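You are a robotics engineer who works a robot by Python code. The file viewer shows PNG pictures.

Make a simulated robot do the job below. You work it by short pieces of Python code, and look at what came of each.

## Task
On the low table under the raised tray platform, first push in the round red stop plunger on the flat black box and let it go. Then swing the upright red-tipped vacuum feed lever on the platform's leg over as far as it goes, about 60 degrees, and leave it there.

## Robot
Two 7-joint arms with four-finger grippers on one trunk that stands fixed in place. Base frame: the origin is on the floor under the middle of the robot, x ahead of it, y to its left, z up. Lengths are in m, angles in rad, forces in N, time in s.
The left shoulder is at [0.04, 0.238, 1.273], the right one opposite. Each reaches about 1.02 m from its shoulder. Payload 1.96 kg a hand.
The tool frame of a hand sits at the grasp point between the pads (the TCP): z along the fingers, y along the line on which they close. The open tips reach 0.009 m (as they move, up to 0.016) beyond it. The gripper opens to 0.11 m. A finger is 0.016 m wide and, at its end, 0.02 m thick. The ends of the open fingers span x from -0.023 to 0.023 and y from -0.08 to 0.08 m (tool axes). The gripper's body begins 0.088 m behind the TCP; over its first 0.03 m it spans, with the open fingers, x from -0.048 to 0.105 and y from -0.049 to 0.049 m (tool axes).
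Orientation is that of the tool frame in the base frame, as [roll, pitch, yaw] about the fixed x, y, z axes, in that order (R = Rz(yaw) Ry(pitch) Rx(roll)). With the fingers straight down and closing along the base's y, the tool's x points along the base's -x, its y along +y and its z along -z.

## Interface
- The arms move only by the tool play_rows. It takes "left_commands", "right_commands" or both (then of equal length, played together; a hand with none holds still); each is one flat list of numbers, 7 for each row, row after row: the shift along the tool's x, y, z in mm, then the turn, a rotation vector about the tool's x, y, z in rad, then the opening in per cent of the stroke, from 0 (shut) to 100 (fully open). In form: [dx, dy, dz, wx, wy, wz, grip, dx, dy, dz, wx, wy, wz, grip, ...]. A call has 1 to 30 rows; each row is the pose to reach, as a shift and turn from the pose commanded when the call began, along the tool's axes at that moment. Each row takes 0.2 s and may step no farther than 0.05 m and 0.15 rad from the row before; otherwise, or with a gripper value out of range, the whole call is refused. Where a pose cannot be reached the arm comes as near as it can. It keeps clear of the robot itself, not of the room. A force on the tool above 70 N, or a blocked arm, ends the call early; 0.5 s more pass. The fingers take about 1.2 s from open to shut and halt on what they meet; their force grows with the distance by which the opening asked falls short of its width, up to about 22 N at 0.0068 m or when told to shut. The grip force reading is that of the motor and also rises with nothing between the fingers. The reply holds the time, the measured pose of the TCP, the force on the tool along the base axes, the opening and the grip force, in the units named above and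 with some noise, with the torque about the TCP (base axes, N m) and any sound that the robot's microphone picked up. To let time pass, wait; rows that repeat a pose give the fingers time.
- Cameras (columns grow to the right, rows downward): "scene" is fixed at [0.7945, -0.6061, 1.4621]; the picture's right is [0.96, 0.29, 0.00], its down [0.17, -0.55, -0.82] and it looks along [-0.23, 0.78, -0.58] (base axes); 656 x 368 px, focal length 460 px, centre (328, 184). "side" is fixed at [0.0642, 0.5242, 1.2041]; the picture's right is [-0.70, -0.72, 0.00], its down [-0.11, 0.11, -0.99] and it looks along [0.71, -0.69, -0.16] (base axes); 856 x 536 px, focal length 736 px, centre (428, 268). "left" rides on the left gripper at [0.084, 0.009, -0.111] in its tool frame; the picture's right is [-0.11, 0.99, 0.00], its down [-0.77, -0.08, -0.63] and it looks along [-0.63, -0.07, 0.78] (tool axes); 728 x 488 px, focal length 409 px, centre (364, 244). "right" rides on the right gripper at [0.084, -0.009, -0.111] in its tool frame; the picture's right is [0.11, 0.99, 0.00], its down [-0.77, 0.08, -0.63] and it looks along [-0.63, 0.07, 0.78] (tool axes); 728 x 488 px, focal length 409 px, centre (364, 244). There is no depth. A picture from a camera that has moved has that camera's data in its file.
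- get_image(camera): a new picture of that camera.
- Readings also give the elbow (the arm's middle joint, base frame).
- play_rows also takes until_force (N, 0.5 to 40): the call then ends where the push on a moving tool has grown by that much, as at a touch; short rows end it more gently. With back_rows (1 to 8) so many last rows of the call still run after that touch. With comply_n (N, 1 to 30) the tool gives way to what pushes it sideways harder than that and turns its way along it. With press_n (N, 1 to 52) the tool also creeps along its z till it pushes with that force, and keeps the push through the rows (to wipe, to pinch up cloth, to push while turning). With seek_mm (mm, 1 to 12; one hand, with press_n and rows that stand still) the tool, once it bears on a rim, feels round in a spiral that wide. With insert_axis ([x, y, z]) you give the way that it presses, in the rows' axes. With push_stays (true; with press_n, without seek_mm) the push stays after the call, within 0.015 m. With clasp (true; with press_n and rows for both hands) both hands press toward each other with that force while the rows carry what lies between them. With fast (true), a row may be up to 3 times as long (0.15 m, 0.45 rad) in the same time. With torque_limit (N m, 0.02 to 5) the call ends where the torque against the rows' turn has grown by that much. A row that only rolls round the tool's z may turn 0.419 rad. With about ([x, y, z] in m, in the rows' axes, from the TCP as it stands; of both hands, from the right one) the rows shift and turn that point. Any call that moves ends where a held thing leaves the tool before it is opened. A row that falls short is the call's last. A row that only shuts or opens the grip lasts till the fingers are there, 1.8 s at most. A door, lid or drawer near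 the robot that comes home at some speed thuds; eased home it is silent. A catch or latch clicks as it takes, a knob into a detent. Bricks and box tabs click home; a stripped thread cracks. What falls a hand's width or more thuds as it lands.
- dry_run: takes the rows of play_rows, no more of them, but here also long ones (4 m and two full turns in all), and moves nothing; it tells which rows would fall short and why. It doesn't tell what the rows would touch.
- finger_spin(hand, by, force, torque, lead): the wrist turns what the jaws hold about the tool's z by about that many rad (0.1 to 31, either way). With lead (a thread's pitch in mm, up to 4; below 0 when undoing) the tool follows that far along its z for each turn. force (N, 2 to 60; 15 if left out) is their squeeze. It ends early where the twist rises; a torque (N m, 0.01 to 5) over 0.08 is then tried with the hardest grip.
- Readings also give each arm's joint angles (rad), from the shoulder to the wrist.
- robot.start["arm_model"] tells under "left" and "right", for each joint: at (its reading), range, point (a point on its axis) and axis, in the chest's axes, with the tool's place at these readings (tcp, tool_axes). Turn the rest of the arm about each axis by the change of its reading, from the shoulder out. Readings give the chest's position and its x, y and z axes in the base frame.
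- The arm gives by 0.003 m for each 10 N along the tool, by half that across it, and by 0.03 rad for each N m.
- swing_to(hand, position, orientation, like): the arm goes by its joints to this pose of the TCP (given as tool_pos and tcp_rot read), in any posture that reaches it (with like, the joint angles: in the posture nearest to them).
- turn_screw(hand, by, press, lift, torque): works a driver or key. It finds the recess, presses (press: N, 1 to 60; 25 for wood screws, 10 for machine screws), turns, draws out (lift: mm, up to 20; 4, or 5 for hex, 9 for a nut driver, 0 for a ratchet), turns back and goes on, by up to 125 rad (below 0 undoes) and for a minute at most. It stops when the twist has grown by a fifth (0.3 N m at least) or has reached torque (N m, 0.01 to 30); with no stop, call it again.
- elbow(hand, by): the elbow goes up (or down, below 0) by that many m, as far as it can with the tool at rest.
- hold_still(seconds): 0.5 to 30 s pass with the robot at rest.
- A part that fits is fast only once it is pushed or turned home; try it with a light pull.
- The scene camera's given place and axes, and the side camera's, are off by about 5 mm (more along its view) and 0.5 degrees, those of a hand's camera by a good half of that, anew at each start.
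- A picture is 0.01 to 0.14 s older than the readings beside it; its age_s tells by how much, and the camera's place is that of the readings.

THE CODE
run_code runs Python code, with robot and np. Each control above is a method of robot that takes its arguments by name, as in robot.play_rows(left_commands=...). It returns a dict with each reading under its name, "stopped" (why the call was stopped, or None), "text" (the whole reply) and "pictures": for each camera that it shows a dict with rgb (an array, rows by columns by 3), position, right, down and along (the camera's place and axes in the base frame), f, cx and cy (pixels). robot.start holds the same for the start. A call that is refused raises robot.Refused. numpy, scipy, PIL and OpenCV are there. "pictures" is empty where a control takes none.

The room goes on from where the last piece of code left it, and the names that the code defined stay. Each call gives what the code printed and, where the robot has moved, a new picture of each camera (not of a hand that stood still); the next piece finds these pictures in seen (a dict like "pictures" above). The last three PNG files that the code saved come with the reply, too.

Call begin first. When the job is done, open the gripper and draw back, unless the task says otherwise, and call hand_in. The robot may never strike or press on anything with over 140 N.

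Request:
begin()

```text
The code runs in /workdir/runs/start0.
time: 0.0
left_tool_pos: [0.4244, 0.1383, 1.1495]
left_tcp_rot: [-3.14, -0.003, -3.14]
left_contact_force: [0.2, -0.6, 0.1]
left_wrist_torque: [0.04, 0.01, 0.02]
left_gripper_width: 0.1099
left_gripper_force: 0.2
left_joint angles: [1.635, 0.637, -1.323, 2.243, -2.119, 2.194, -2.279]
left_elbow: [0.4148, 0.4761, 1.3073]
right_tool_pos: [0.4249, -0.1393, 1.1503]
right_tcp_rot: [3.14, -0.001, 3.14]
right_contact_force: [-0.5, 0.3, -0.9]
right_wrist_torque: [-0.02, 0.0, 0.03]
right_gripper_width: 0.1102
right_gripper_force: 0.0
right_joint angles: [1.744, 0.656, -1.459, 2.244, -2.004, 2.028, -2.21]
right_elbow: [0.4036, -0.4818, 1.3398]
chest position: [-0.0004, -0.0001, 1.2741]
chest axes: [[1.0, 0.0, 0.0], [0.0, 1.0, 0.0], [0.0, 0.0, 1.0]]
at 0 s; pictures: scene, right, left, side
```

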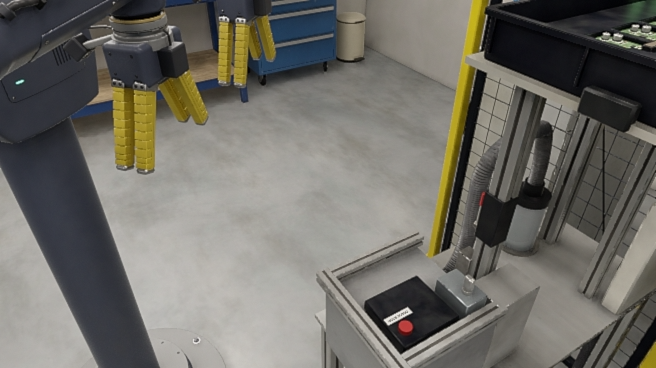

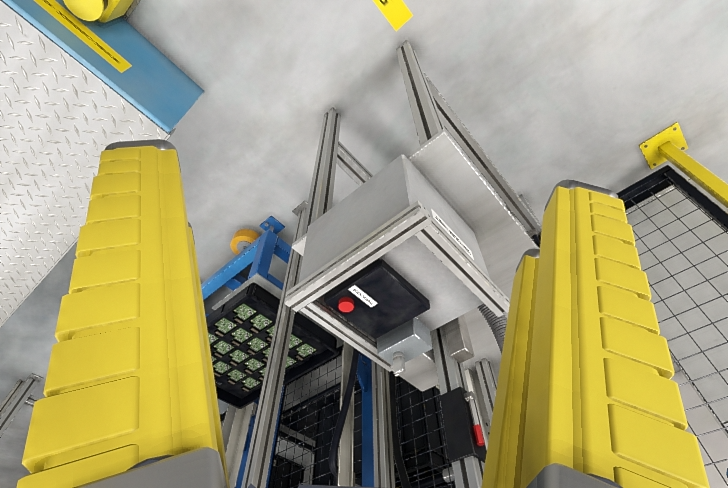

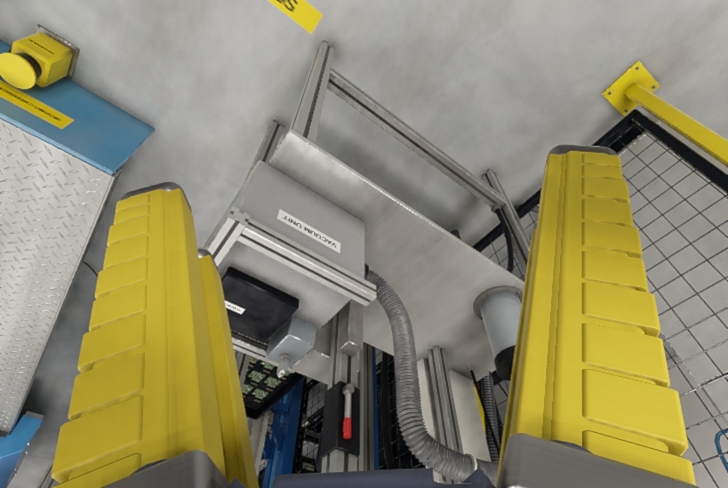

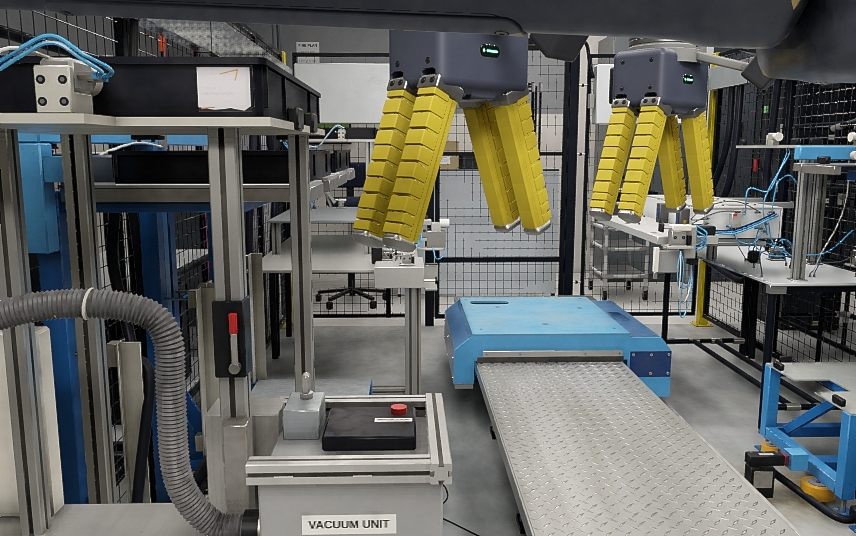

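```python
from PIL import Image
import json
P=robot.start['pictures']
for k,v in P.items():
    print(k,{a:(np.round(b,4).tolist() if a!='rgb' else b.shape) for a,b in v.items()})
print({k:v for k,v in robot.start.items() if k not in('pictures','text')})
def crop(pic,box,s,name):
    im=Image.fromarray(pic['rgb']).crop(box)
    im=im.resize((im.width*s,im.height*s),Image.LANCZOS); im.save(name)
crop(P['side'],(180,270,460,500),4,'a.png')
crop(P['scene'],(350,160,560,368),4,'b.png')
crop(P['left'],(220,280,440,488),4,'c.png')
```

```text
scene {'position': [0.7945, -0.6061, 1.4621], 'right': [0.9578, 0.2873, 0.0], 'down': [0.1657, -0.5524, -0.817], 'along': [-0.2347, 0.7825, -0.5767], 'f': 459.9, 'cx': 328.0, 'cy': 184.0, 'age_s': 0.021, 'rgb': (368, 656, 3)}
right {'position': [0.3403, -0.149, 1.2596], 'right': [-0.1056, 0.9944, -0.0002], 'down': [0.7723, 0.0822, 0.6298], 'along': [0.6263, 0.0663, -0.7767], 'f': 409.4, 'cx': 364.0, 'cy': 244.0, 'age_s': 0.022, 'rgb': (488, 728, 3)}
left {'position': [0.3415, 0.1475, 1.2598], 'right': [0.1051, 0.9945, -0.0006], 'down': [0.7741, -0.0814, 0.6279], 'along': [0.6243, -0.0665, -0.7784], 'f': 409.4, 'cx': 364.0, 'cy': 244.0, 'age_s': 0.049, 'rgb': (488, 728, 3)}
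side {'position': [0.0642, 0.5242, 1.2041], 'right': [-0.6978, -0.7163, 0.0], 'down': [-0.1118, 0.1089, -0.9877], 'along': [0.7076, -0.6892, -0.1561], 'f': 736.3, 'cx': 428.0, 'cy': 268.0, 'age_s': 0.04, 'rgb': (536, 856, 3)}
{'stopped': None, 'time': 0.0, 'left_tool_pos': [0.4244, 0.1383, 1.1495], 'left_tcp_rot': [-3.14, -0.003, -3.14], 'left_contact_force': [0.2, -0.6, 0.1], 'left_wrist_torque': [0.04, 0.01, 0.02], 'left_gripper_width': 0.1099, 'left_gripper_force': 0.2, 'left_joint angles': [1.635, 0.637, -1.323, 2.243, -2.119, 2.194, -2.279], 'left_elbow': [0.4148, 0.4761, 1.3073], 'right_tool_pos': [0.4249, -0.1393, 1.1503], 'right_tcp_rot': [3.14, -0.001, 3.14], 'right_contact_force': [-0.5, 0.3, -0.9], 'right_wrist_torque': [-0.02, 0.0, 0.03], 'right_gripper_width': 0.1102, 'right_gripper_force': 0.0, 'right_joint angles': [1.744, 0.656, -1.459, 2.244, -2.004, 2.028, -2.21], 'right_elbow': [0.4036, -0.4818, 1.3398], 'chest position': [-0.0004, -0.0001, 1.2741], 'chest axes': [[1.0, 0.0, 0.0], [0.0, 1.0, 0.0], [0.0, 0.0, 1.0]], 'arm_model': {'left': {'at': [1.63555, 0.63687, -1.32244, 2.24188, -2.1197, 2.19336, -2.27853], 'range': [[-1.15192, 2.96706], [-0.40143, 2.56563], [-2.56563, 2.56563], [0.03491, 2.51327], [-2.86234, 2.86234], [-2.86234, 2.86234], [-3.00197, 3.00197]], 'point': [[0.04, 0.1611, 0.0], [0.04, 0.2383, 0.0], [0.1465, 0.3173, 0.0069], [0.4135, 0.4757, 0.0324], [0.4391, 0.3673, 0.0603], [0.4249, 0.1384, 0.1044], [0.4248, 0.1383, 0.0494]], 'axis': [[0.0, -1.0, 0.0], [-0.0648, 0.0, 0.9979], [-0.8023, -0.5947, -0.0521], [0.2086, -0.1976, -0.9578], [0.0609, 0.9801, -0.1889], [0.6573, 0.5655, 0.4982], [0.0015, 0.0017, 1.0]], 'slides': [False, False, False, False, False, False, False], 'tcp': [0.4246, 0.138, -0.1234], 'tool_axes': [[-1.0, -0.0026, 0.0015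], [-0.0026, 1.0, -0.0017], [-0.0015, -0.0017, -1.0]]}, 'right': {'at': [1.74358, 0.65659, -1.45927, 2.24502, -2.00364, 2.02807, -2.21011], 'range': [[-1.15192, 2.96706], [-0.40143, 2.56563], [-2.56563, 2.56563], [0.03491, 2.51327], [-2.86234, 2.86234], [-2.86234, 2.86234], [-3.00197, 3.00197]], 'point': [[0.04, -0.1611, 0.0], [0.04, -0.2383, 0.0], [0.1436, -0.3194, 0.0181], [0.4044, -0.4824, 0.0673], [0.4327, -0.3724, 0.0843], [0.4244, -0.1398, 0.1035], [0.4244, -0.1397, 0.0485]], 'axis': [[0.0, -1.0, 0.0], [0.1719, 0.0, -0.9851], [0.7803, -0.6104, 0.1362], [-0.2378, -0.0882, 0.9673], [-0.0352, 0.996, 0.0821], [-0.6943, 0.5187, -0.4989], [-0.001, 0.0012, -1.0]], 'slides': [False, False, False, False, False, False, False], 'tcp': [0.4242, -0.1395, -0.1244], 'tool_axes': [[-1.0, 0.0022, 0.001], [0.0022, 1.0, 0.0012], [-0.001, 0.0012, -1.0]]}}}
at 0 s; pictures: a.png, b.png, c.png
```

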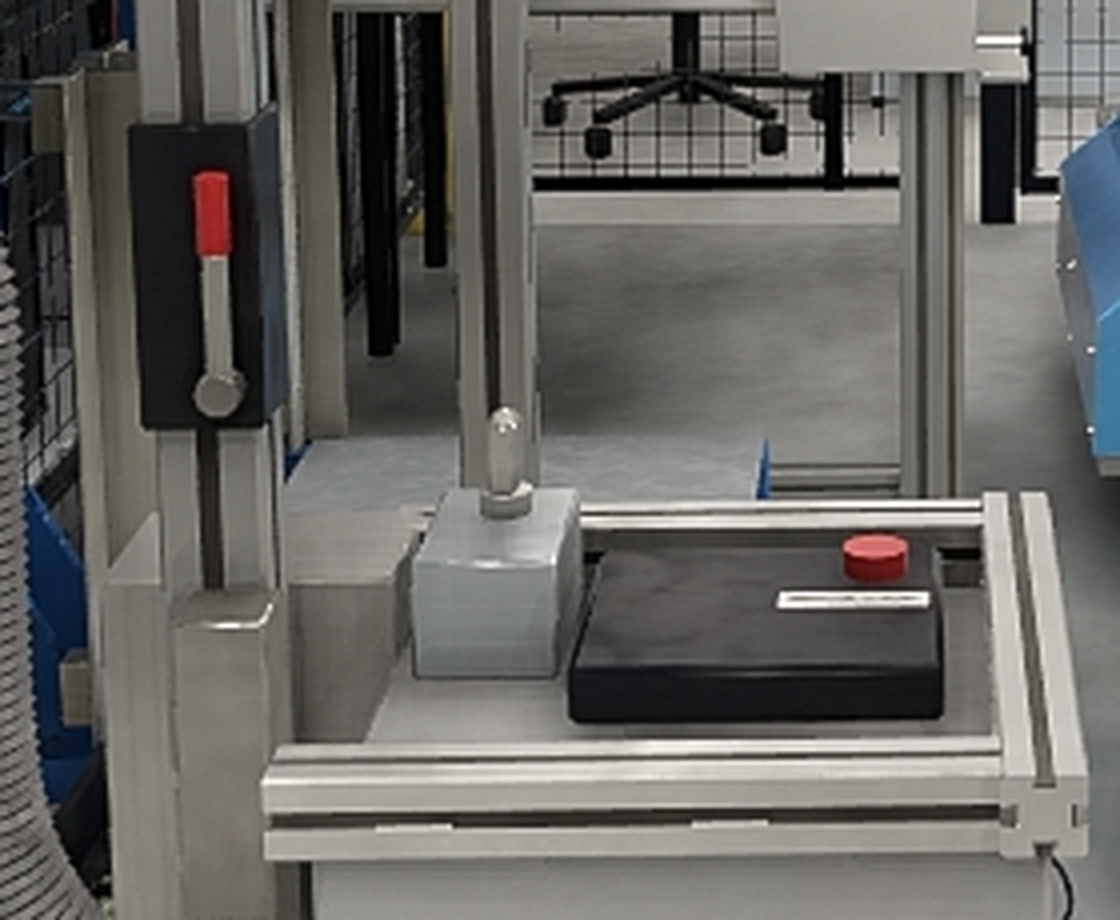

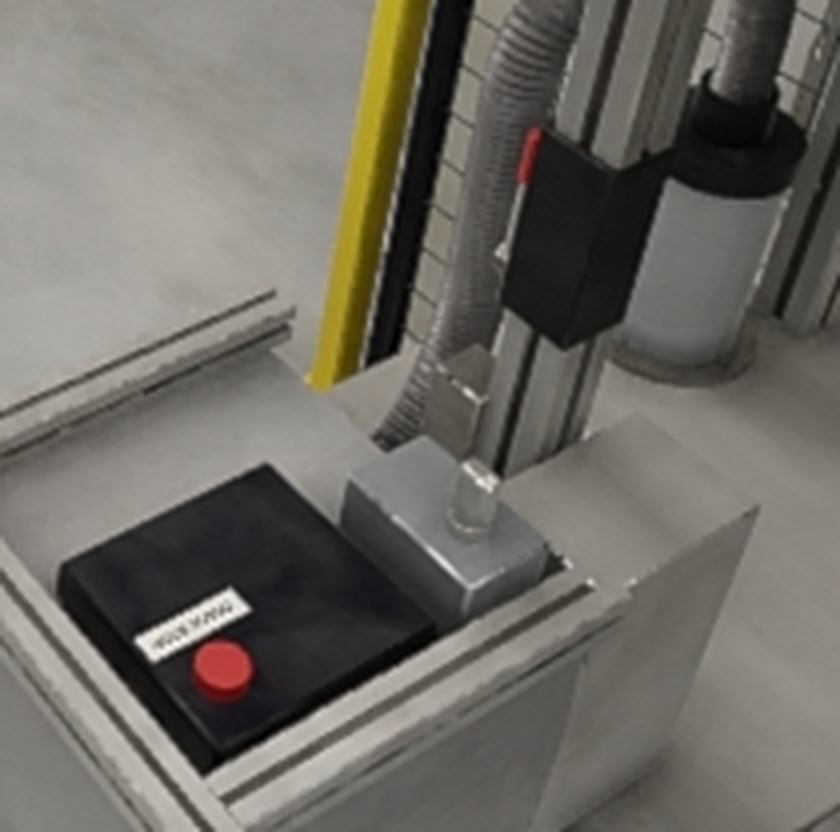

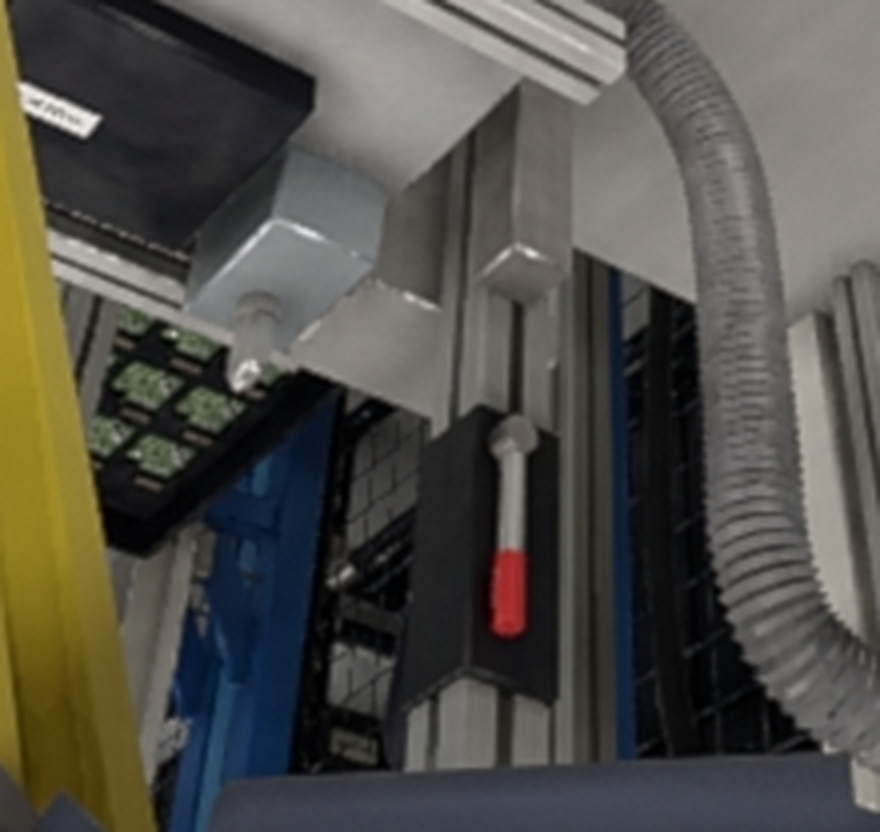

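```python
def ray(p,u,v):
    d=np.array(p['along'])+np.array(p['right'])*(u-p['cx'])/p['f']+np.array(p['down'])*(v-p['cy'])/p['f']
    return np.array(p['position']),d/np.linalg.norm(d)
def tri(obs):
    A=np.zeros((3,3));b=np.zeros(3);R=[]
    for p,u,v in obs:
        o,d=ray(p,u,v);M=np.eye(3)-np.outer(d,d);A+=M;b+=M@o;R.append((o,M))
    x=np.linalg.solve(A,b)
    return np.round(x,4),[round(float(np.linalg.norm(M@(x-o))),4) for o,M in R]
def proj(p,x):
    r=np.array(x)-np.array(p['position']);z=r@np.array(p['along'])
    return np.round([p['cx']+p['f']*(r@np.array(p['right']))/z,p['cy']+p['f']*(r@np.array(p['down']))/z],1)
def onz(p,u,v,z):
    o,d=ray(p,u,v);return np.round(o+d*(z-o[2])/d[2],4)
sc,sd,L,Rr=P['scene'],P['side'],P['left'],P['right']
print('plunger',tri([(sc,405.7,326.5),(sd,398.7,406.5),(Rr,346,306)]))
print('tip',tri([(sd,232.7,314),(L,347,437),(sc,484,193)]))
print('hub',tri([(sd,234.3,369),(L,348.5,390),(sc,474.5,223)]))
print('toggle',tri([(sd,306,373),(L,281,374),(sc,470,278),(Rr,397,372)]))
crop(Rr,(270,190,520,488),3,'a.png')
crop(sd,(0,40,460,536),2,'b.png')
crop(sc,(300,0,656,368),3,'c.png')
```

```text
plunger (array([ 0.7818, -0.1254,  0.8582]), [0.0031, 0.0048, 0.003])
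tip (array([0.8691, 0.0717, 1.0026]), [0.0053, 0.0027, 0.003])
hub (array([0.8665, 0.0729, 0.9346]), [0.0056, 0.0034, 0.0036])
toggle (array([ 0.8695, -0.0365,  0.903 ]), [0.0068, 0.0032, 0.0037, 0.0064])
at 0 s; pictures: a.png, b.png, c.png
```

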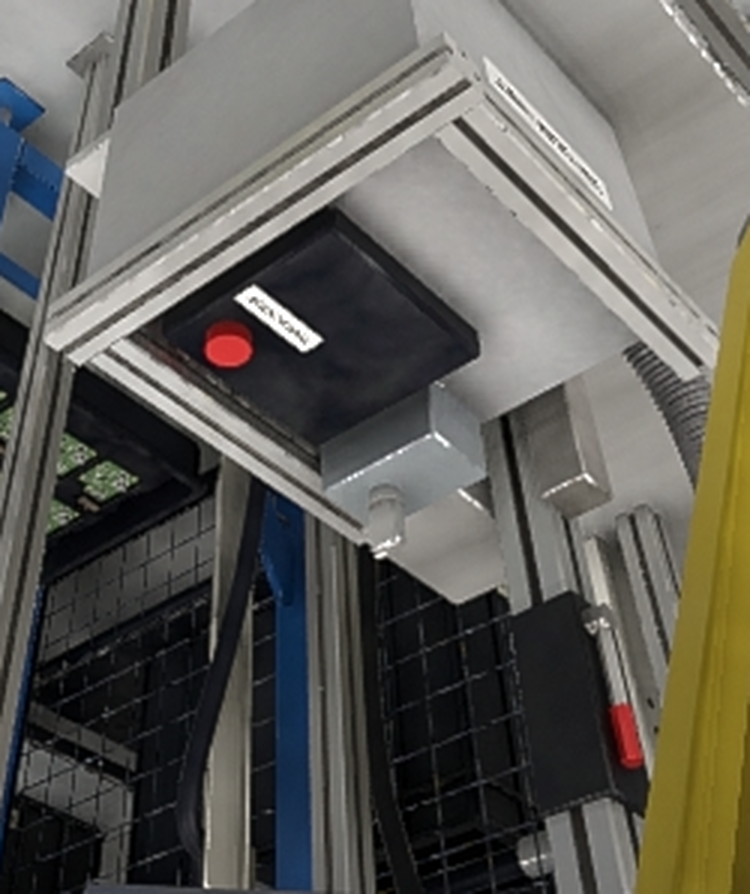

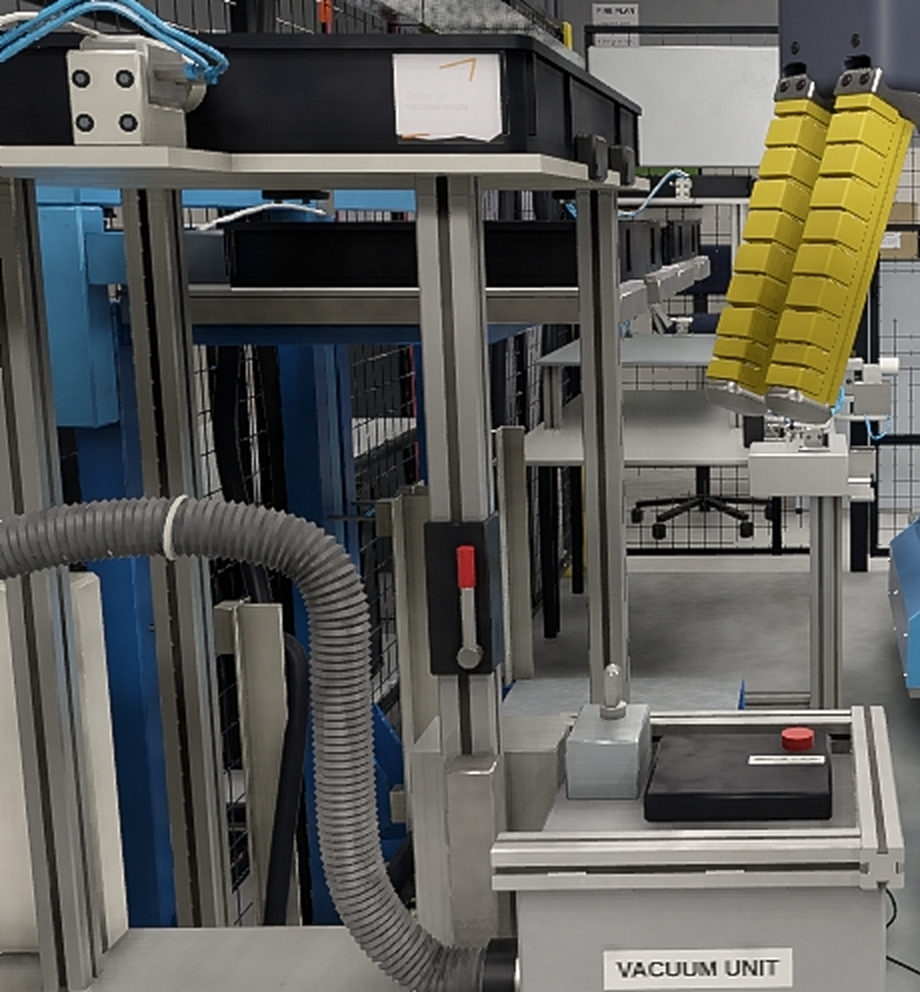

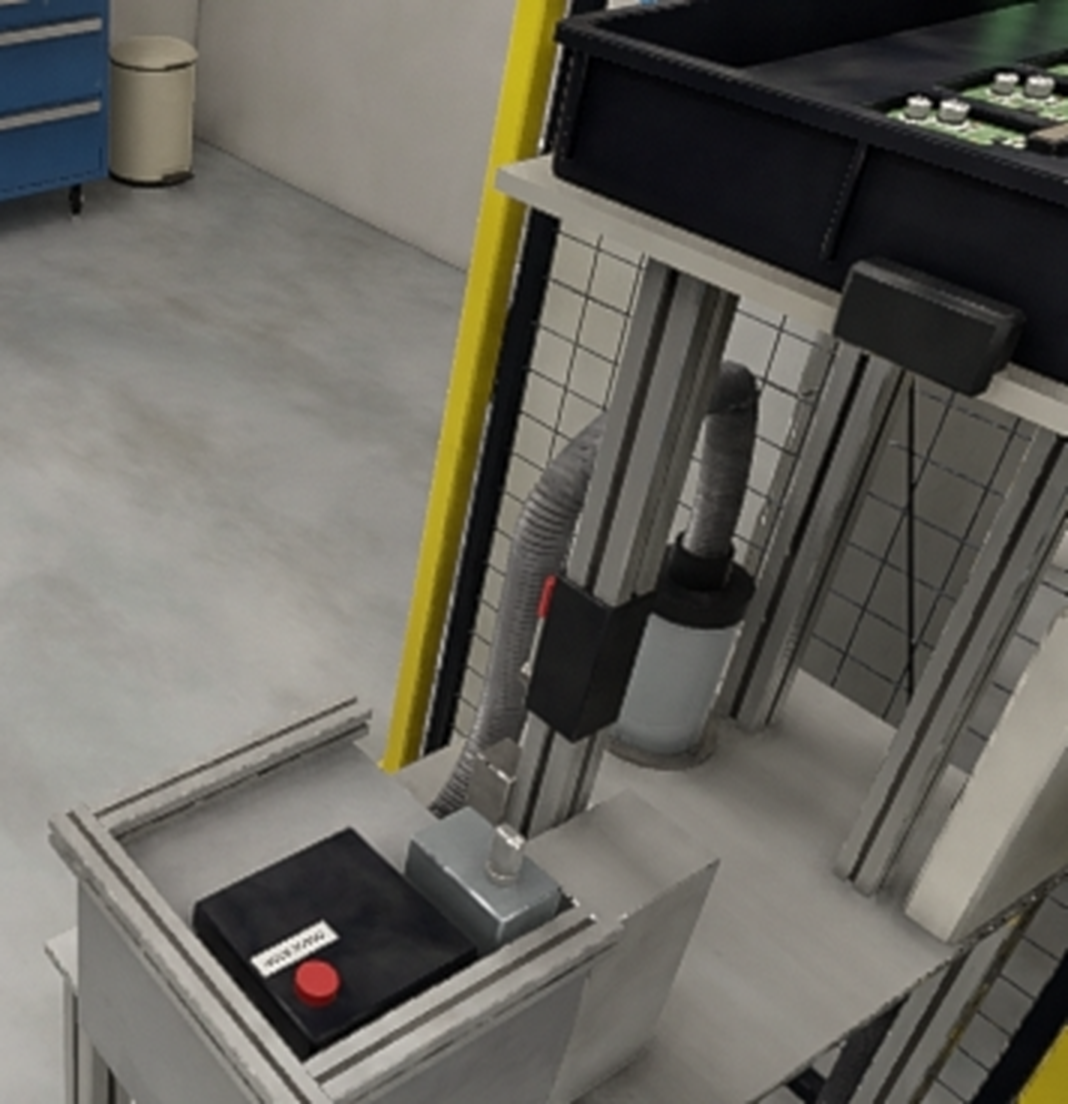

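```python
print('platform corner',tri([(sc,465.7,57),(sd,271,118)]))
print('tray top corner',tri([(sc,486,8),(sd,263,58)]))
print('rail corner near',tri([(sc,318,274),(sd,451,464),(Rr,420,211),(L,231,212)]))
print('rail end', tri([(sc,422,236),(sd,246,464),(L,376,292)]))
print('box corner', tri([(sc,416.5,276.5),(sd,322.5,437),(L,298,306),(Rr,429.5,309)]))
print('box corner2', tri([(sc,365,301),(sd,415.5,436),(Rr,381,266)]))
z=0.85
for n,uv in dict(a=(416.5,276.5),b=(365,301),c=(403,347),d=(459,318)).items(): print(n,onz(sc,*uv,0.845))
for n,uv in dict(a=(318,274),b=(422,236),c=(405,362),d=(505,307)).items(): print('rail',n,onz(sc,*uv,0.85))
for uv in [(466,57),(656,141)]: print('plat',onz(sc,*uv,1.235))
for uv in [(271,118),(117,117),(318,131)]: print(ray(sd,*uv))
print('hose',tri([(sd,170,350),(L,410,420)]), tri([(sd,175,450),(L,402,330)]))
```

```text
platform corner (array([0.7992, 0.0556, 1.2384]), [0.0037, 0.0037])
tray top corner (array([0.8132, 0.0554, 1.3058]), [0.0034, 0.0034])
rail corner near (array([ 0.6106, -0.0485,  0.8491]), [0.0022, 0.0052, 0.0041, 0.0066])
rail end (array([0.7748, 0.1178, 0.8444]), [0.0034, 0.0085, 0.0073])
box corner (array([7.845e-01, 3.000e-04, 8.464e-01]), [0.0046, 0.0063, 0.0036, 0.0045])
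box corner2 (array([ 0.7071, -0.0852,  0.8488]), [0.003, 0.0038, 0.0019])
a [ 0.7803 -0.0009  0.845 ]
b [ 0.7037 -0.083   0.845 ]
c [ 0.7804 -0.1548  0.845 ]
d [ 0.8599 -0.0733  0.845 ]
rail a [ 0.6091 -0.0509  0.85  ]
rail b [0.776  0.1063 0.85  ]
rail c [ 0.7875 -0.1833  0.85  ]
rail d [ 0.9317 -0.0324  0.85  ]
plat [0.799  0.0545 1.235 ]
plat [ 0.991  -0.1345  1.235 ]
(array([0.0642, 0.5242, 1.2041]), array([ 0.8432273 , -0.53581277,  0.04327126]))
(array([0.0642, 0.5242, 1.2041]), array([ 0.92800639, -0.37018367,  0.04204993]))
(array([0.0642, 0.5242, 1.2041]), array([ 0.80988107, -0.58597608,  0.02692002]))
hose (array([0.8855, 0.1527, 0.9728]), [0.0014, 0.0014]) (array([0.858 , 0.158 , 0.8506]), [0.0091, 0.0091])
at 0 s; pictures: none, as the robot has not moved
```

```python
from scipy.spatial.transform import Rotation as Rot
S={'last':robot.start}
def pose(h):
    r=S['last'];return np.array(r[h+'_tool_pos']),Rot.from_euler('xyz',r[h+'_tcp_rot']).as_matrix()
def rep(r,h):
    S['last']={**S['last'],**r}
    print('t',r['time'],'stop',r['stopped'],{k[len(h)+1:]:v for k,v in r.items() if k.startswith(h)})
    for k in r:
        if 'sound' in k or 'heard' in k: print(k,r[k])
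def rows_to(h,p,R,grip,step=0.03,astep=0.1,n=None):
    p0,R0=pose(h)
    d=R0.T@(np.array(p)-p0); w=Rot.from_matrix(R0.T@R).as_rotvec()
    if n is None: n=max(1,int(np.ceil(np.linalg.norm(d)/step)),int(np.ceil(np.linalg.norm(w)/astep)))
    out=[]
    for i in range(1,n+1): out+=list(d*1000*i/n)+list(w*i/n)+[grip]
    return [float(x) for x in out]
def move(h,p,R,grip,step=0.03,astep=0.1,hold=0,**kw):
    c=rows_to(h,p,R,grip,step,astep); c+=c[-7:]*hold
    r=robot.play_rows(**{h+'_commands':c},**kw); rep(r,h); return r
def dry(h,p,R,grip=0):
    r=robot.dry_run(**{h+'_commands':rows_to(h,p,R,grip,0.04,0.12)}); print(r['text'])
def frame(z,x):
    z=np.array(z,float);z/=np.linalg.norm(z);x=np.array(x,float);x-=z*(x@z);x/=np.linalg.norm(x)
    return np.column_stack([x,np.cross(z,x),z])
r=robot.play_rows(right_commands=[0,0,0,0,0,0,0]);rep(r,'right');print(r['text'])
for t in (0,10,15,20):
    a=np.radians(t);R=frame([np.sin(a),0,-np.cos(a)],[-1,0,0]);print(t);dry('right',[0.782,-0.125,0.855],R)
```

```text
t 1.4 stop None {'tool_pos': [0.4249, -0.1394, 1.1502], 'tcp_rot': [3.14, -0.001, 3.14], 'contact_force': [-0.6, 0.3, 0.6], 'mean force': [-0.2, 0.0, 0.1], 'wrist_torque': [-0.01, 0.0, -0.01], 'gripper_width': 0.0, 'gripper_force': 18.0, 'joint angles': [1.744, 0.656, -1.459, 2.244, -2.004, 2.028, -2.211], 'elbow': [0.4036, -0.4818, 1.3398], "joints allow a turn about the tool's z of": [5.585, -0.873]}
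time: 1.4
left_tool_pos: [0.4244, 0.1383, 1.1496]
left_tcp_rot: [-3.14, -0.003, -3.14]
left_contact_force: [-0.9, -0.9, 0.0]
left_mean force: [-0.1, 0.28, -0.27]
left_wrist_torque: [-0.01, 0.02, -0.01]
left_gripper_width: 0.1099
left_gripper_force: 0.0
left_joint angles: [1.635, 0.637, -1.323, 2.243, -2.119, 2.194, -2.279]
left_elbow: [0.4148, 0.4761, 1.3073]
right_tool_pos: [0.4249, -0.1394, 1.1502]
right_tcp_rot: [3.14, -0.001, 3.14]
right_contact_force: [-0.6, 0.3, 0.6]
right_mean force: [-0.2, 0.0, 0.1]
right_wrist_torque: [-0.01, 0.0, -0.01]
right_gripper_width: 0.0
right_gripper_force: 18.0
right_joint angles: [1.744, 0.656, -1.459, 2.244, -2.004, 2.028, -2.211]
right_elbow: [0.4036, -0.4818, 1.3398]
right joints allow a turn about the tool's z of: [5.585, -0.873]
chest position: [-0.0004, -0.0001, 1.2741]
chest axes: [[1.0, 0.0, 0.0], [0.0, 1.0, 0.0], [0.0, 0.0, 1.0]]
0
right hand would fall short: row 12 (row 12: joint 7 at its end (1 is at the shoulder); short by 0.01 m and 0.0 rad; another posture of the arm reaches the last pose)
10
every row is in reach
15
every row is in reach
20
every row is in reach
at 1 s; pictures: scene, right, side
```

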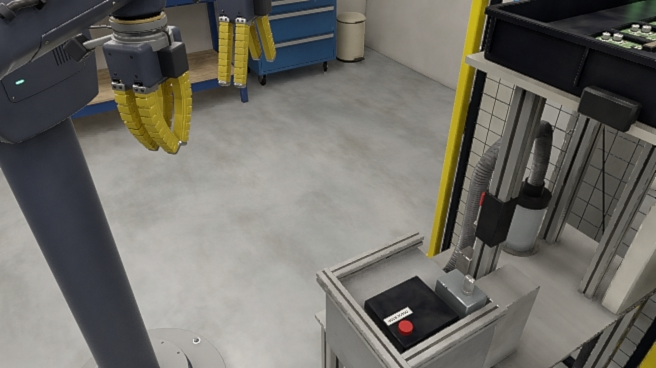

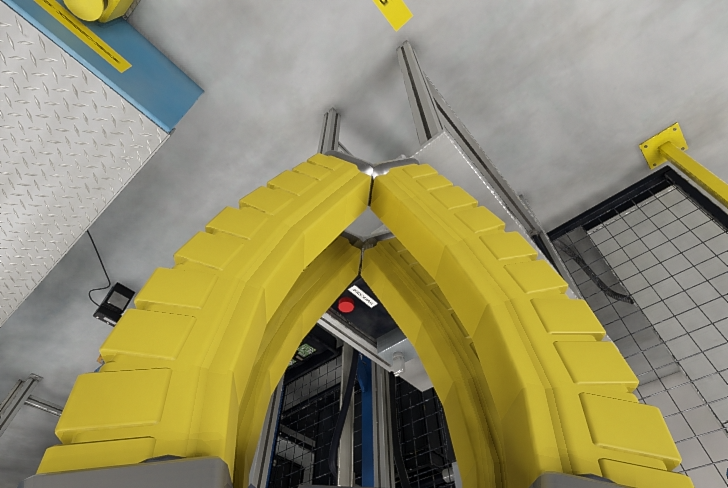

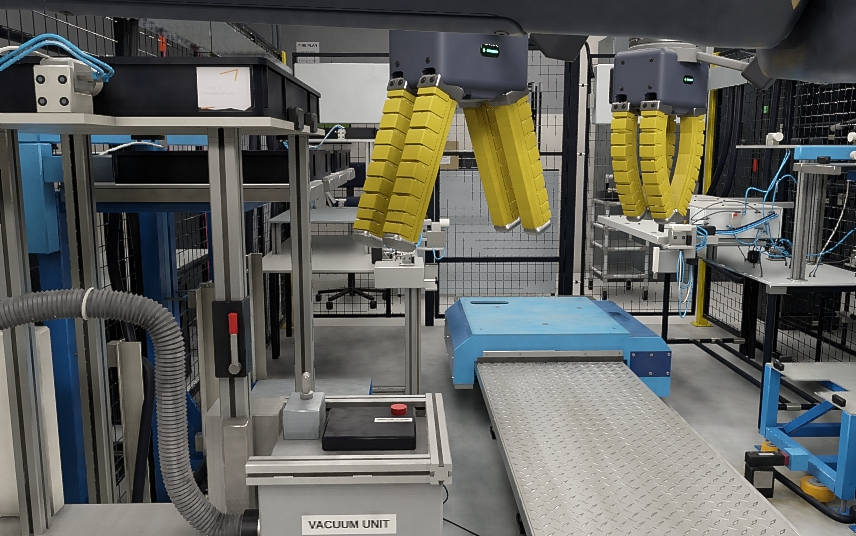

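```python
crop(seen['right'],(280,130,460,290),5,'a.png')
crop(seen['side'],(590,90,730,240),6,'b.png')
crop(seen['scene'],(100,70,220,170),7,'c.png')
p,R=pose('right')
cam=seen['right']
def onplane(c,u,v,p0,n):
    o,d=ray(c,u,v);n=np.array(n);return o+d*((np.array(p0)-o)@n)/(d@n)
for uv,x in [((373,175),0.023),((373,206),0.023),((331,151),0.015),((416,160),0.015),((362,247),-0.007),((343,233),-0.015),((392,234),-0.015)]:
    q=onplane(cam,*uv,p+R[:,0]*x,R[:,0]);print(uv,np.round(R.T@(q-p),4))
```

```text
(373, 175) [ 0.023  -0.0005  0.0009]
(373, 206) [ 0.023  -0.0008 -0.0161]
(331, 151) [ 0.015  -0.0148  0.03  ]
(416, 160) [0.015  0.0171 0.0296]
(362, 247) [-0.007  -0.0008  0.0025]
(343, 233) [-0.015  -0.0076  0.02  ]
(392, 234) [-0.015   0.0122  0.0222]
at 1 s; pictures: a.png, b.png, c.png
```

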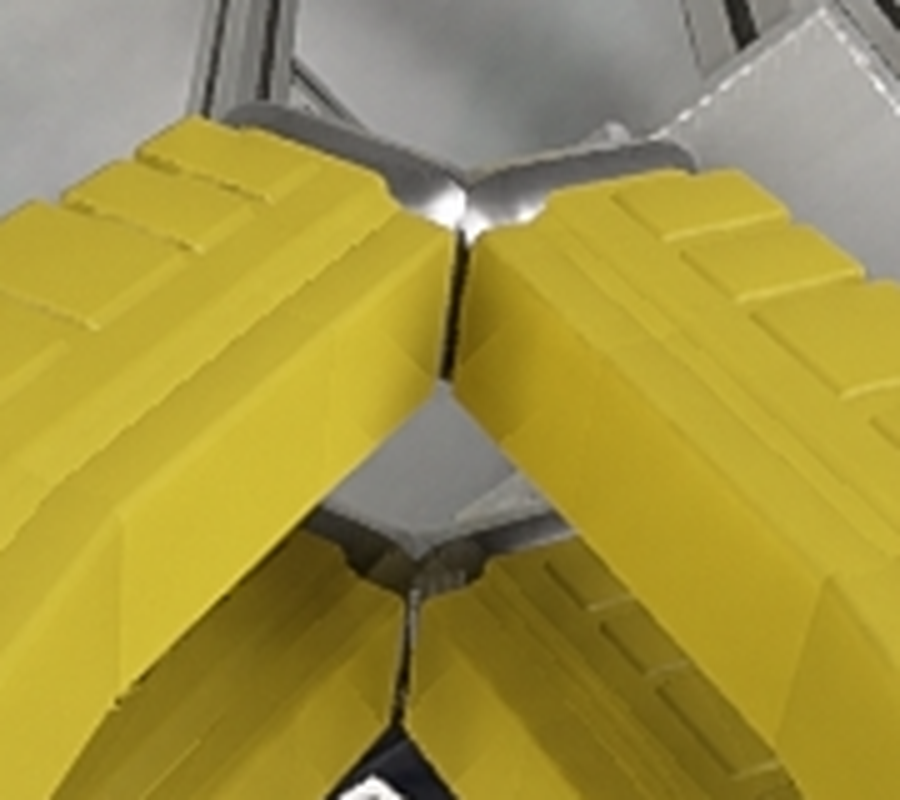

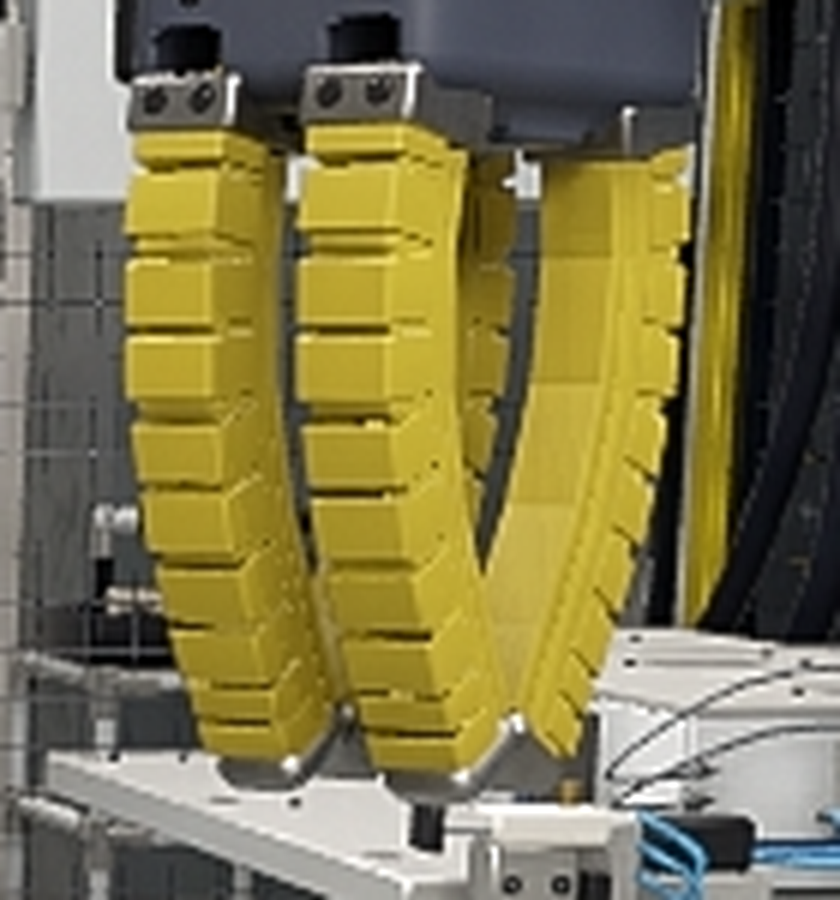

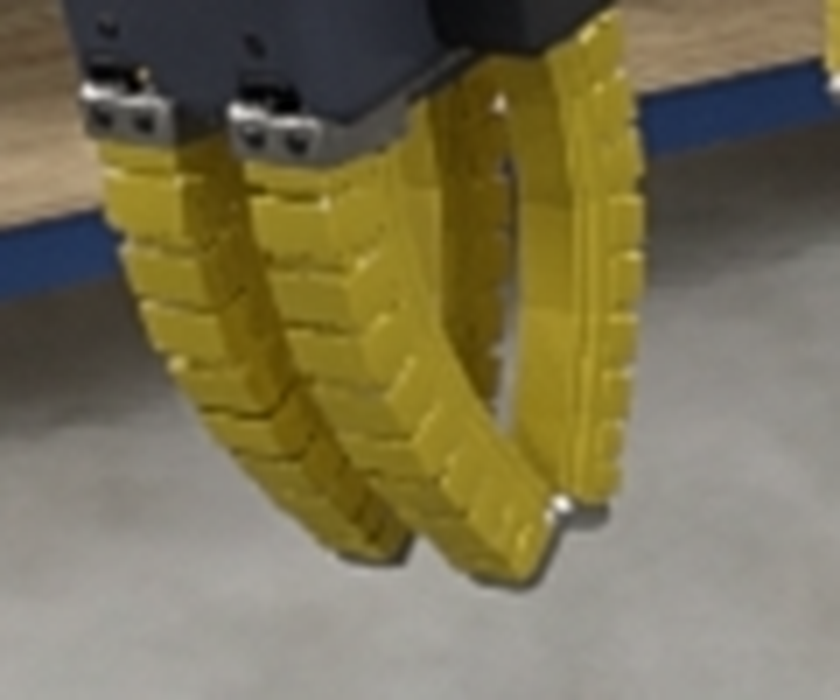

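```python
a=np.radians(15);Rp=frame([np.sin(a),0,-np.cos(a)],[-1,0,0])
r=move('right',[0.74,-0.125,0.99],Rp,0,step=0.025)
```

```text
t 4.8 stop None {'tool_pos': [0.7393, -0.1254, 0.9888], 'tcp_rot': [-3.136, 0.26, 3.14], 'contact_force': [-0.2, 0.0, -0.6], 'wrist_torque': [-0.02, -0.01, 0.0], 'gripper_width': 0.0, 'gripper_force': 18.0, 'joint angles': [1.511, 0.41, -1.642, 1.367, -2.293, 1.581, -2.611], 'elbow': [0.4604, -0.3843, 1.2468], "joints allow a turn about the tool's z of": [5.934, -0.524]}
at 5 s; pictures: scene, right, side
```

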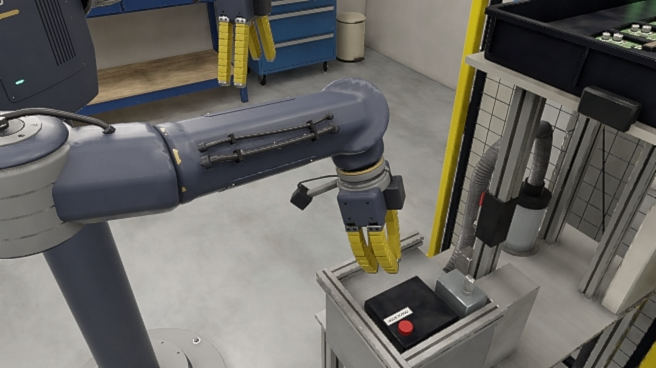

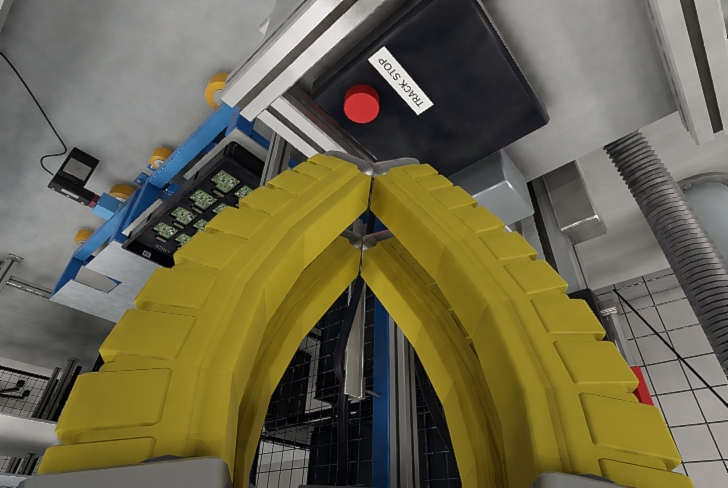

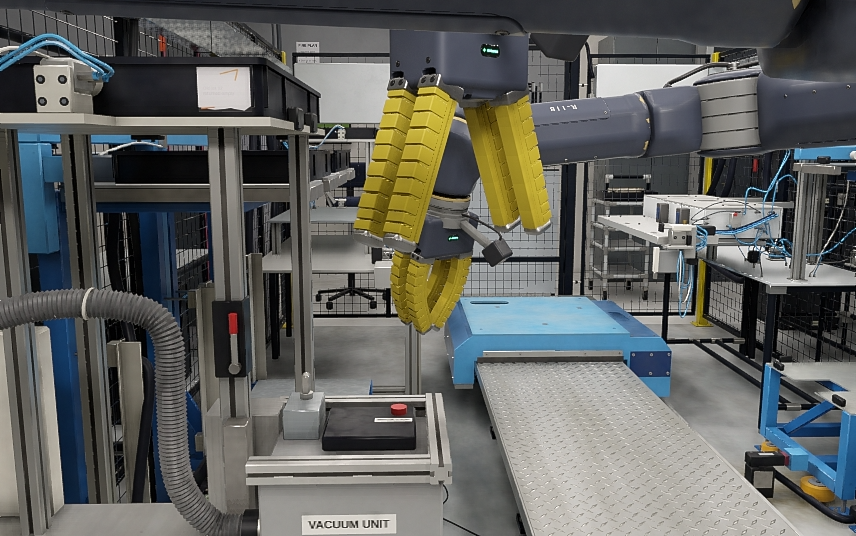

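```python
R1=seen['right']
crop(R1,(320,60,420,150),8,'a.png')
print(tri([(sc,405.7,326.5),(sd,398.7,406.5),(Rr,346,307),(R1,361.5,108.5)]))
print(tri([(Rr,346,307),(R1,361.5,108.5)]))
for z in (0.85,0.855,0.86): print(onz(R1,361.5,108.5,z))
r=move('right',[0.775,-0.125,0.915],Rp,0,step=0.015)
```

```text
(array([ 0.7824, -0.1255,  0.8588]), [0.0037, 0.0044, 0.0028, 0.0007])
(array([ 0.7852, -0.1267,  0.8562]), [0.0014, 0.0014])
[ 0.7895 -0.1251  0.85  ]
[ 0.786  -0.1252  0.855 ]
[ 0.7824 -0.1254  0.86  ]
t 6.4 stop None {'tool_pos': [0.7751, -0.1255, 0.9141], 'tcp_rot': [3.134, 0.259, 3.138], 'contact_force': [0.6, -0.2, -0.4], 'wrist_torque': [0.03, -0.01, 0.01], 'gripper_width': 0.0, 'gripper_force': 18.3, 'joint angles': [1.403, 0.33, -1.641, 1.136, -2.274, 1.438, -2.679], 'elbow': [0.4634, -0.3513, 1.1994], "joints allow a turn about the tool's z of": [5.934, -0.349]}
at 6 s; pictures: scene, right, side, a.png
```

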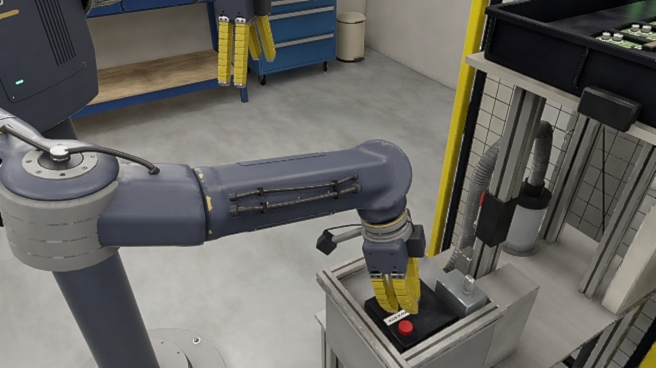

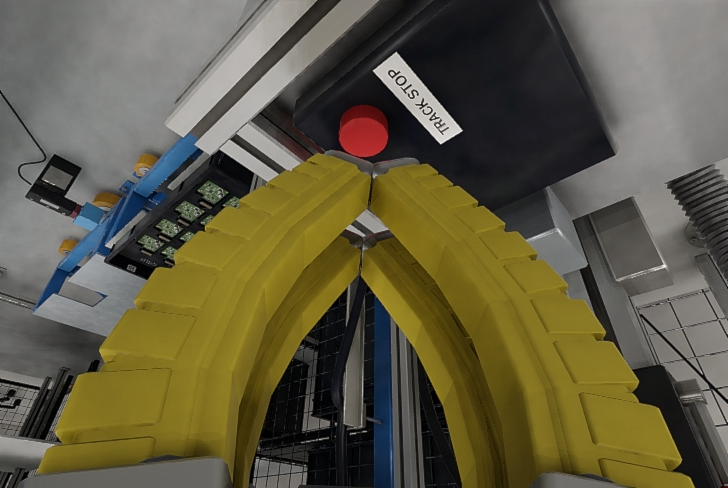

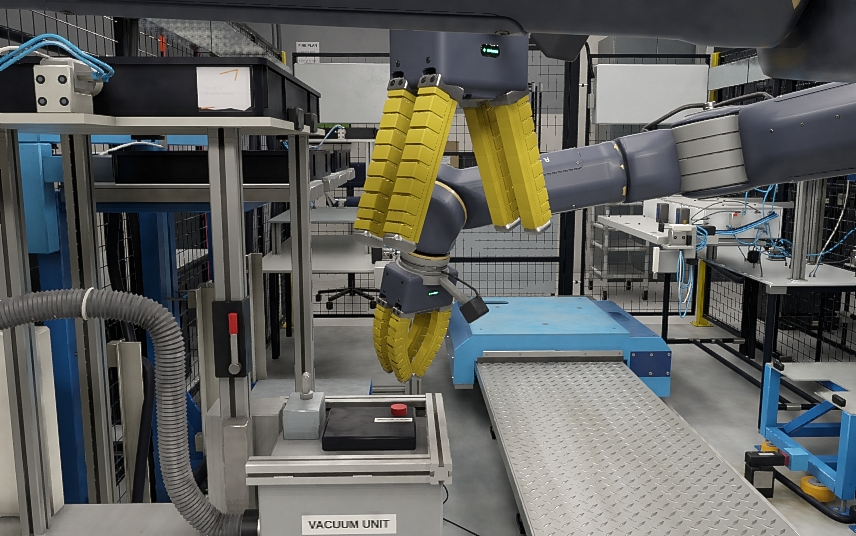

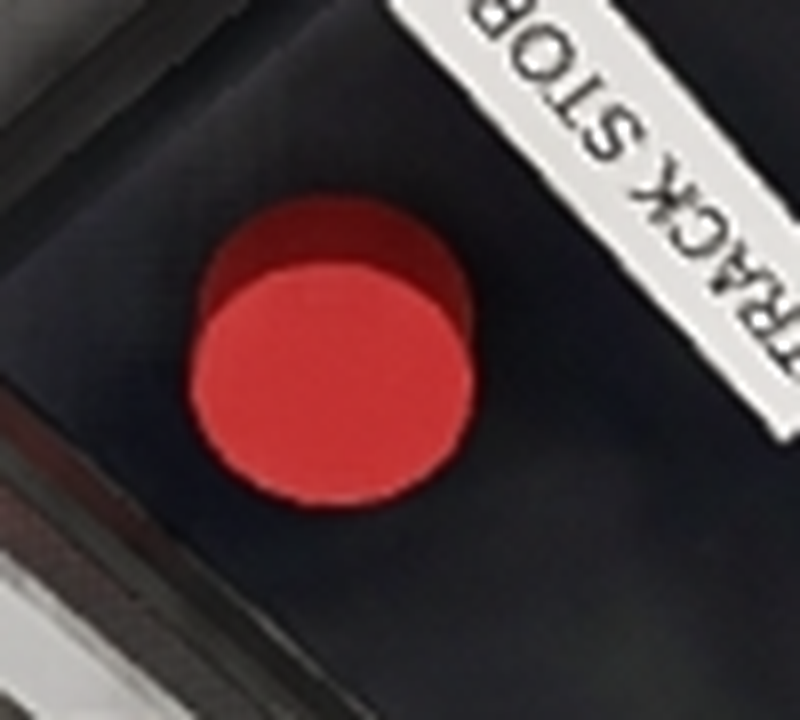

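```python
R2=seen['right']
crop(R2,(300,90,440,200),7,'a.png')
crop(seen['side'],(360,330,450,430),9,'b.png')
crop(seen['scene'],(365,275,445,355),10,'c.png')
print(tri([(Rr,346,307),(R1,361.5,108),(R2,363.5,137)]))
print(tri([(R1,361.5,108),(R2,363.5,137)]))
B=np.array([0.784,-0.1257,0.857])
for c,w in((R1,35.5),(R2,49)):
    print((B-np.array(c['position']))@np.array(c['along'])*w/c['f'])
```

```text
(array([ 0.7833, -0.1263,  0.8579]), [0.0018, 0.001, 0.0009])
(array([ 0.7882, -0.1251,  0.8513]), [0.0, 0.0])
0.021919146360527605
0.021631771714704463
at 6 s; pictures: a.png, b.png, c.png
```

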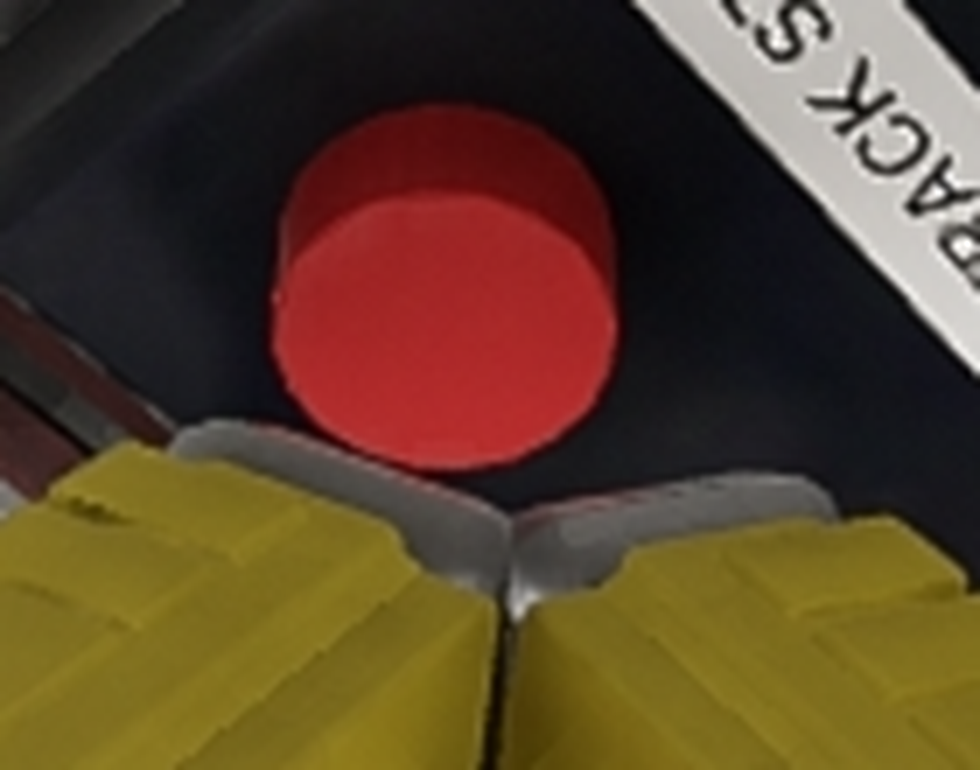

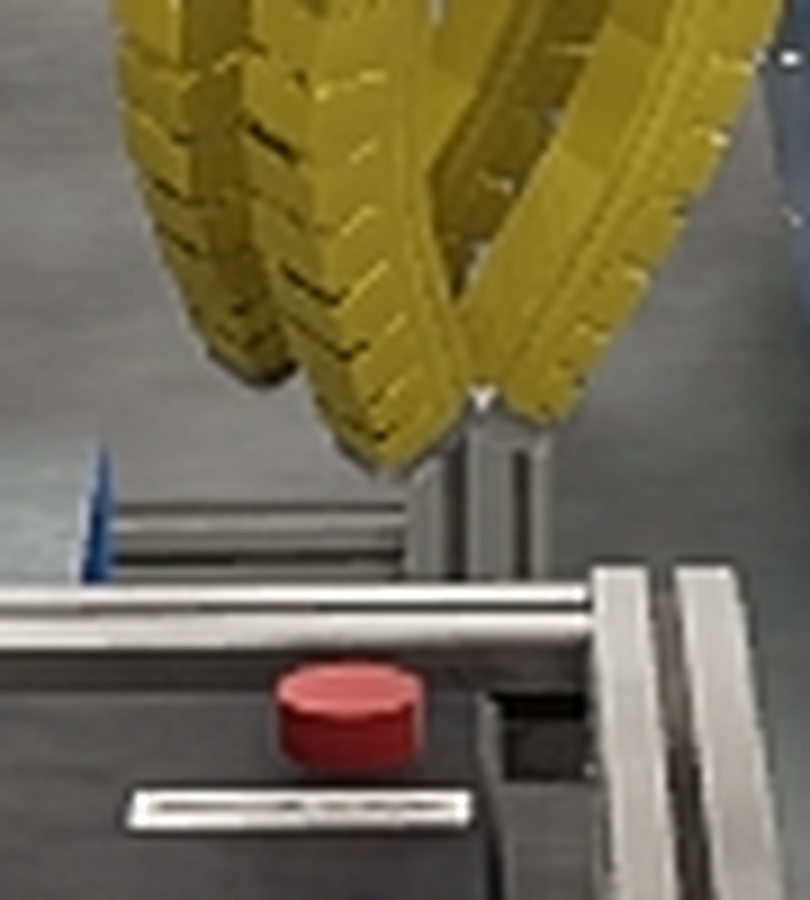

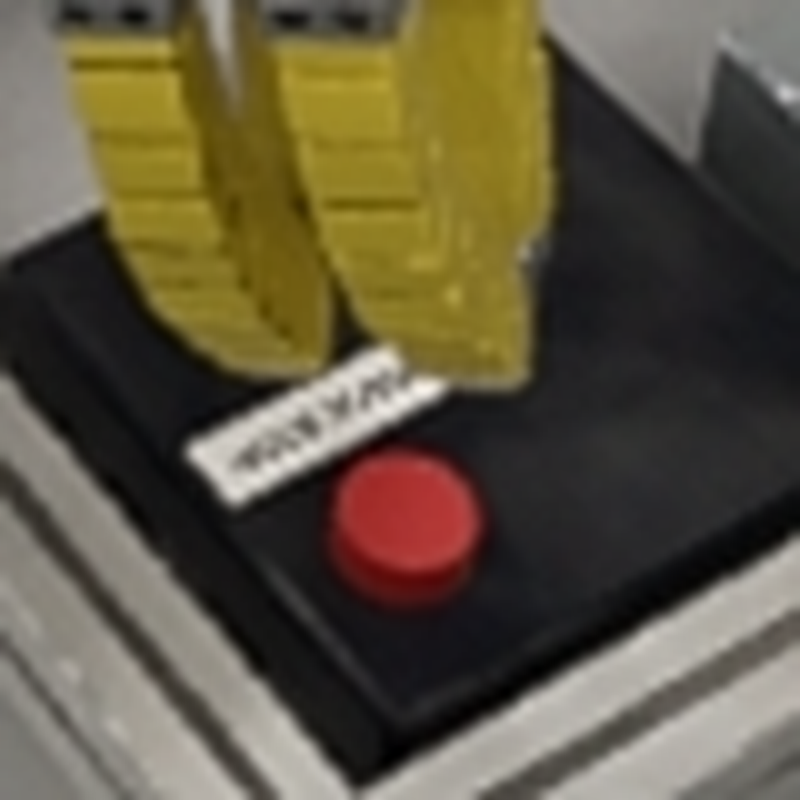

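```python
B=np.array([0.784,-0.1257,0.857])
Rp2=frame([np.tan(np.radians(14)),np.tan(np.radians(11)),-1],[-1,0,0])
tipT=np.array([0.020,-0.015,0.015])
for sx in(1,-1):
    for sy in (1,-1): print(sx,sy,np.round(Rp2@(tipT*[sx,sy,1])-Rp2@tipT,4))
tgt=B+[0,0,0.012]-Rp2@tipT
dry('right',tgt-[0,0,0.025],Rp2)
r=move('right',tgt,Rp2,0,step=0.008,astep=0.04,hold=2)
crop(seen['right'],(280,90,440,210),6,'a.png')
crop(seen['side'],(360,340,450,440),9,'b.png')
crop(seen['scene'],(365,275,445,355),10,'c.png')
```

```text
1 1 [0. 0. 0.]
1 -1 [0.     0.0294 0.0057]
-1 1 [ 0.0389 -0.0018  0.0093]
-1 -1 [0.0389 0.0276 0.0151]
every row is in reach
t 7.8 stop None {'tool_pos': [0.7985, -0.1146, 0.8925], 'tcp_rot': [2.946, 0.238, 3.098], 'contact_force': [0.9, -0.1, -0.3], 'mean force': [-0.08, 0.32, 0.1], 'wrist_torque': [-0.04, 0.01, 0.01], 'gripper_width': 0.0, 'gripper_force': 17.9, 'joint angles': [1.319, 0.307, -1.517, 0.967, -2.128, 1.309, -2.819], 'elbow': [0.4597, -0.341, 1.167], "joints allow a turn about the tool's z of": [6.109, -0.175]}
at 8 s; pictures: scene, right, side, a.png, b.png, c.png
```

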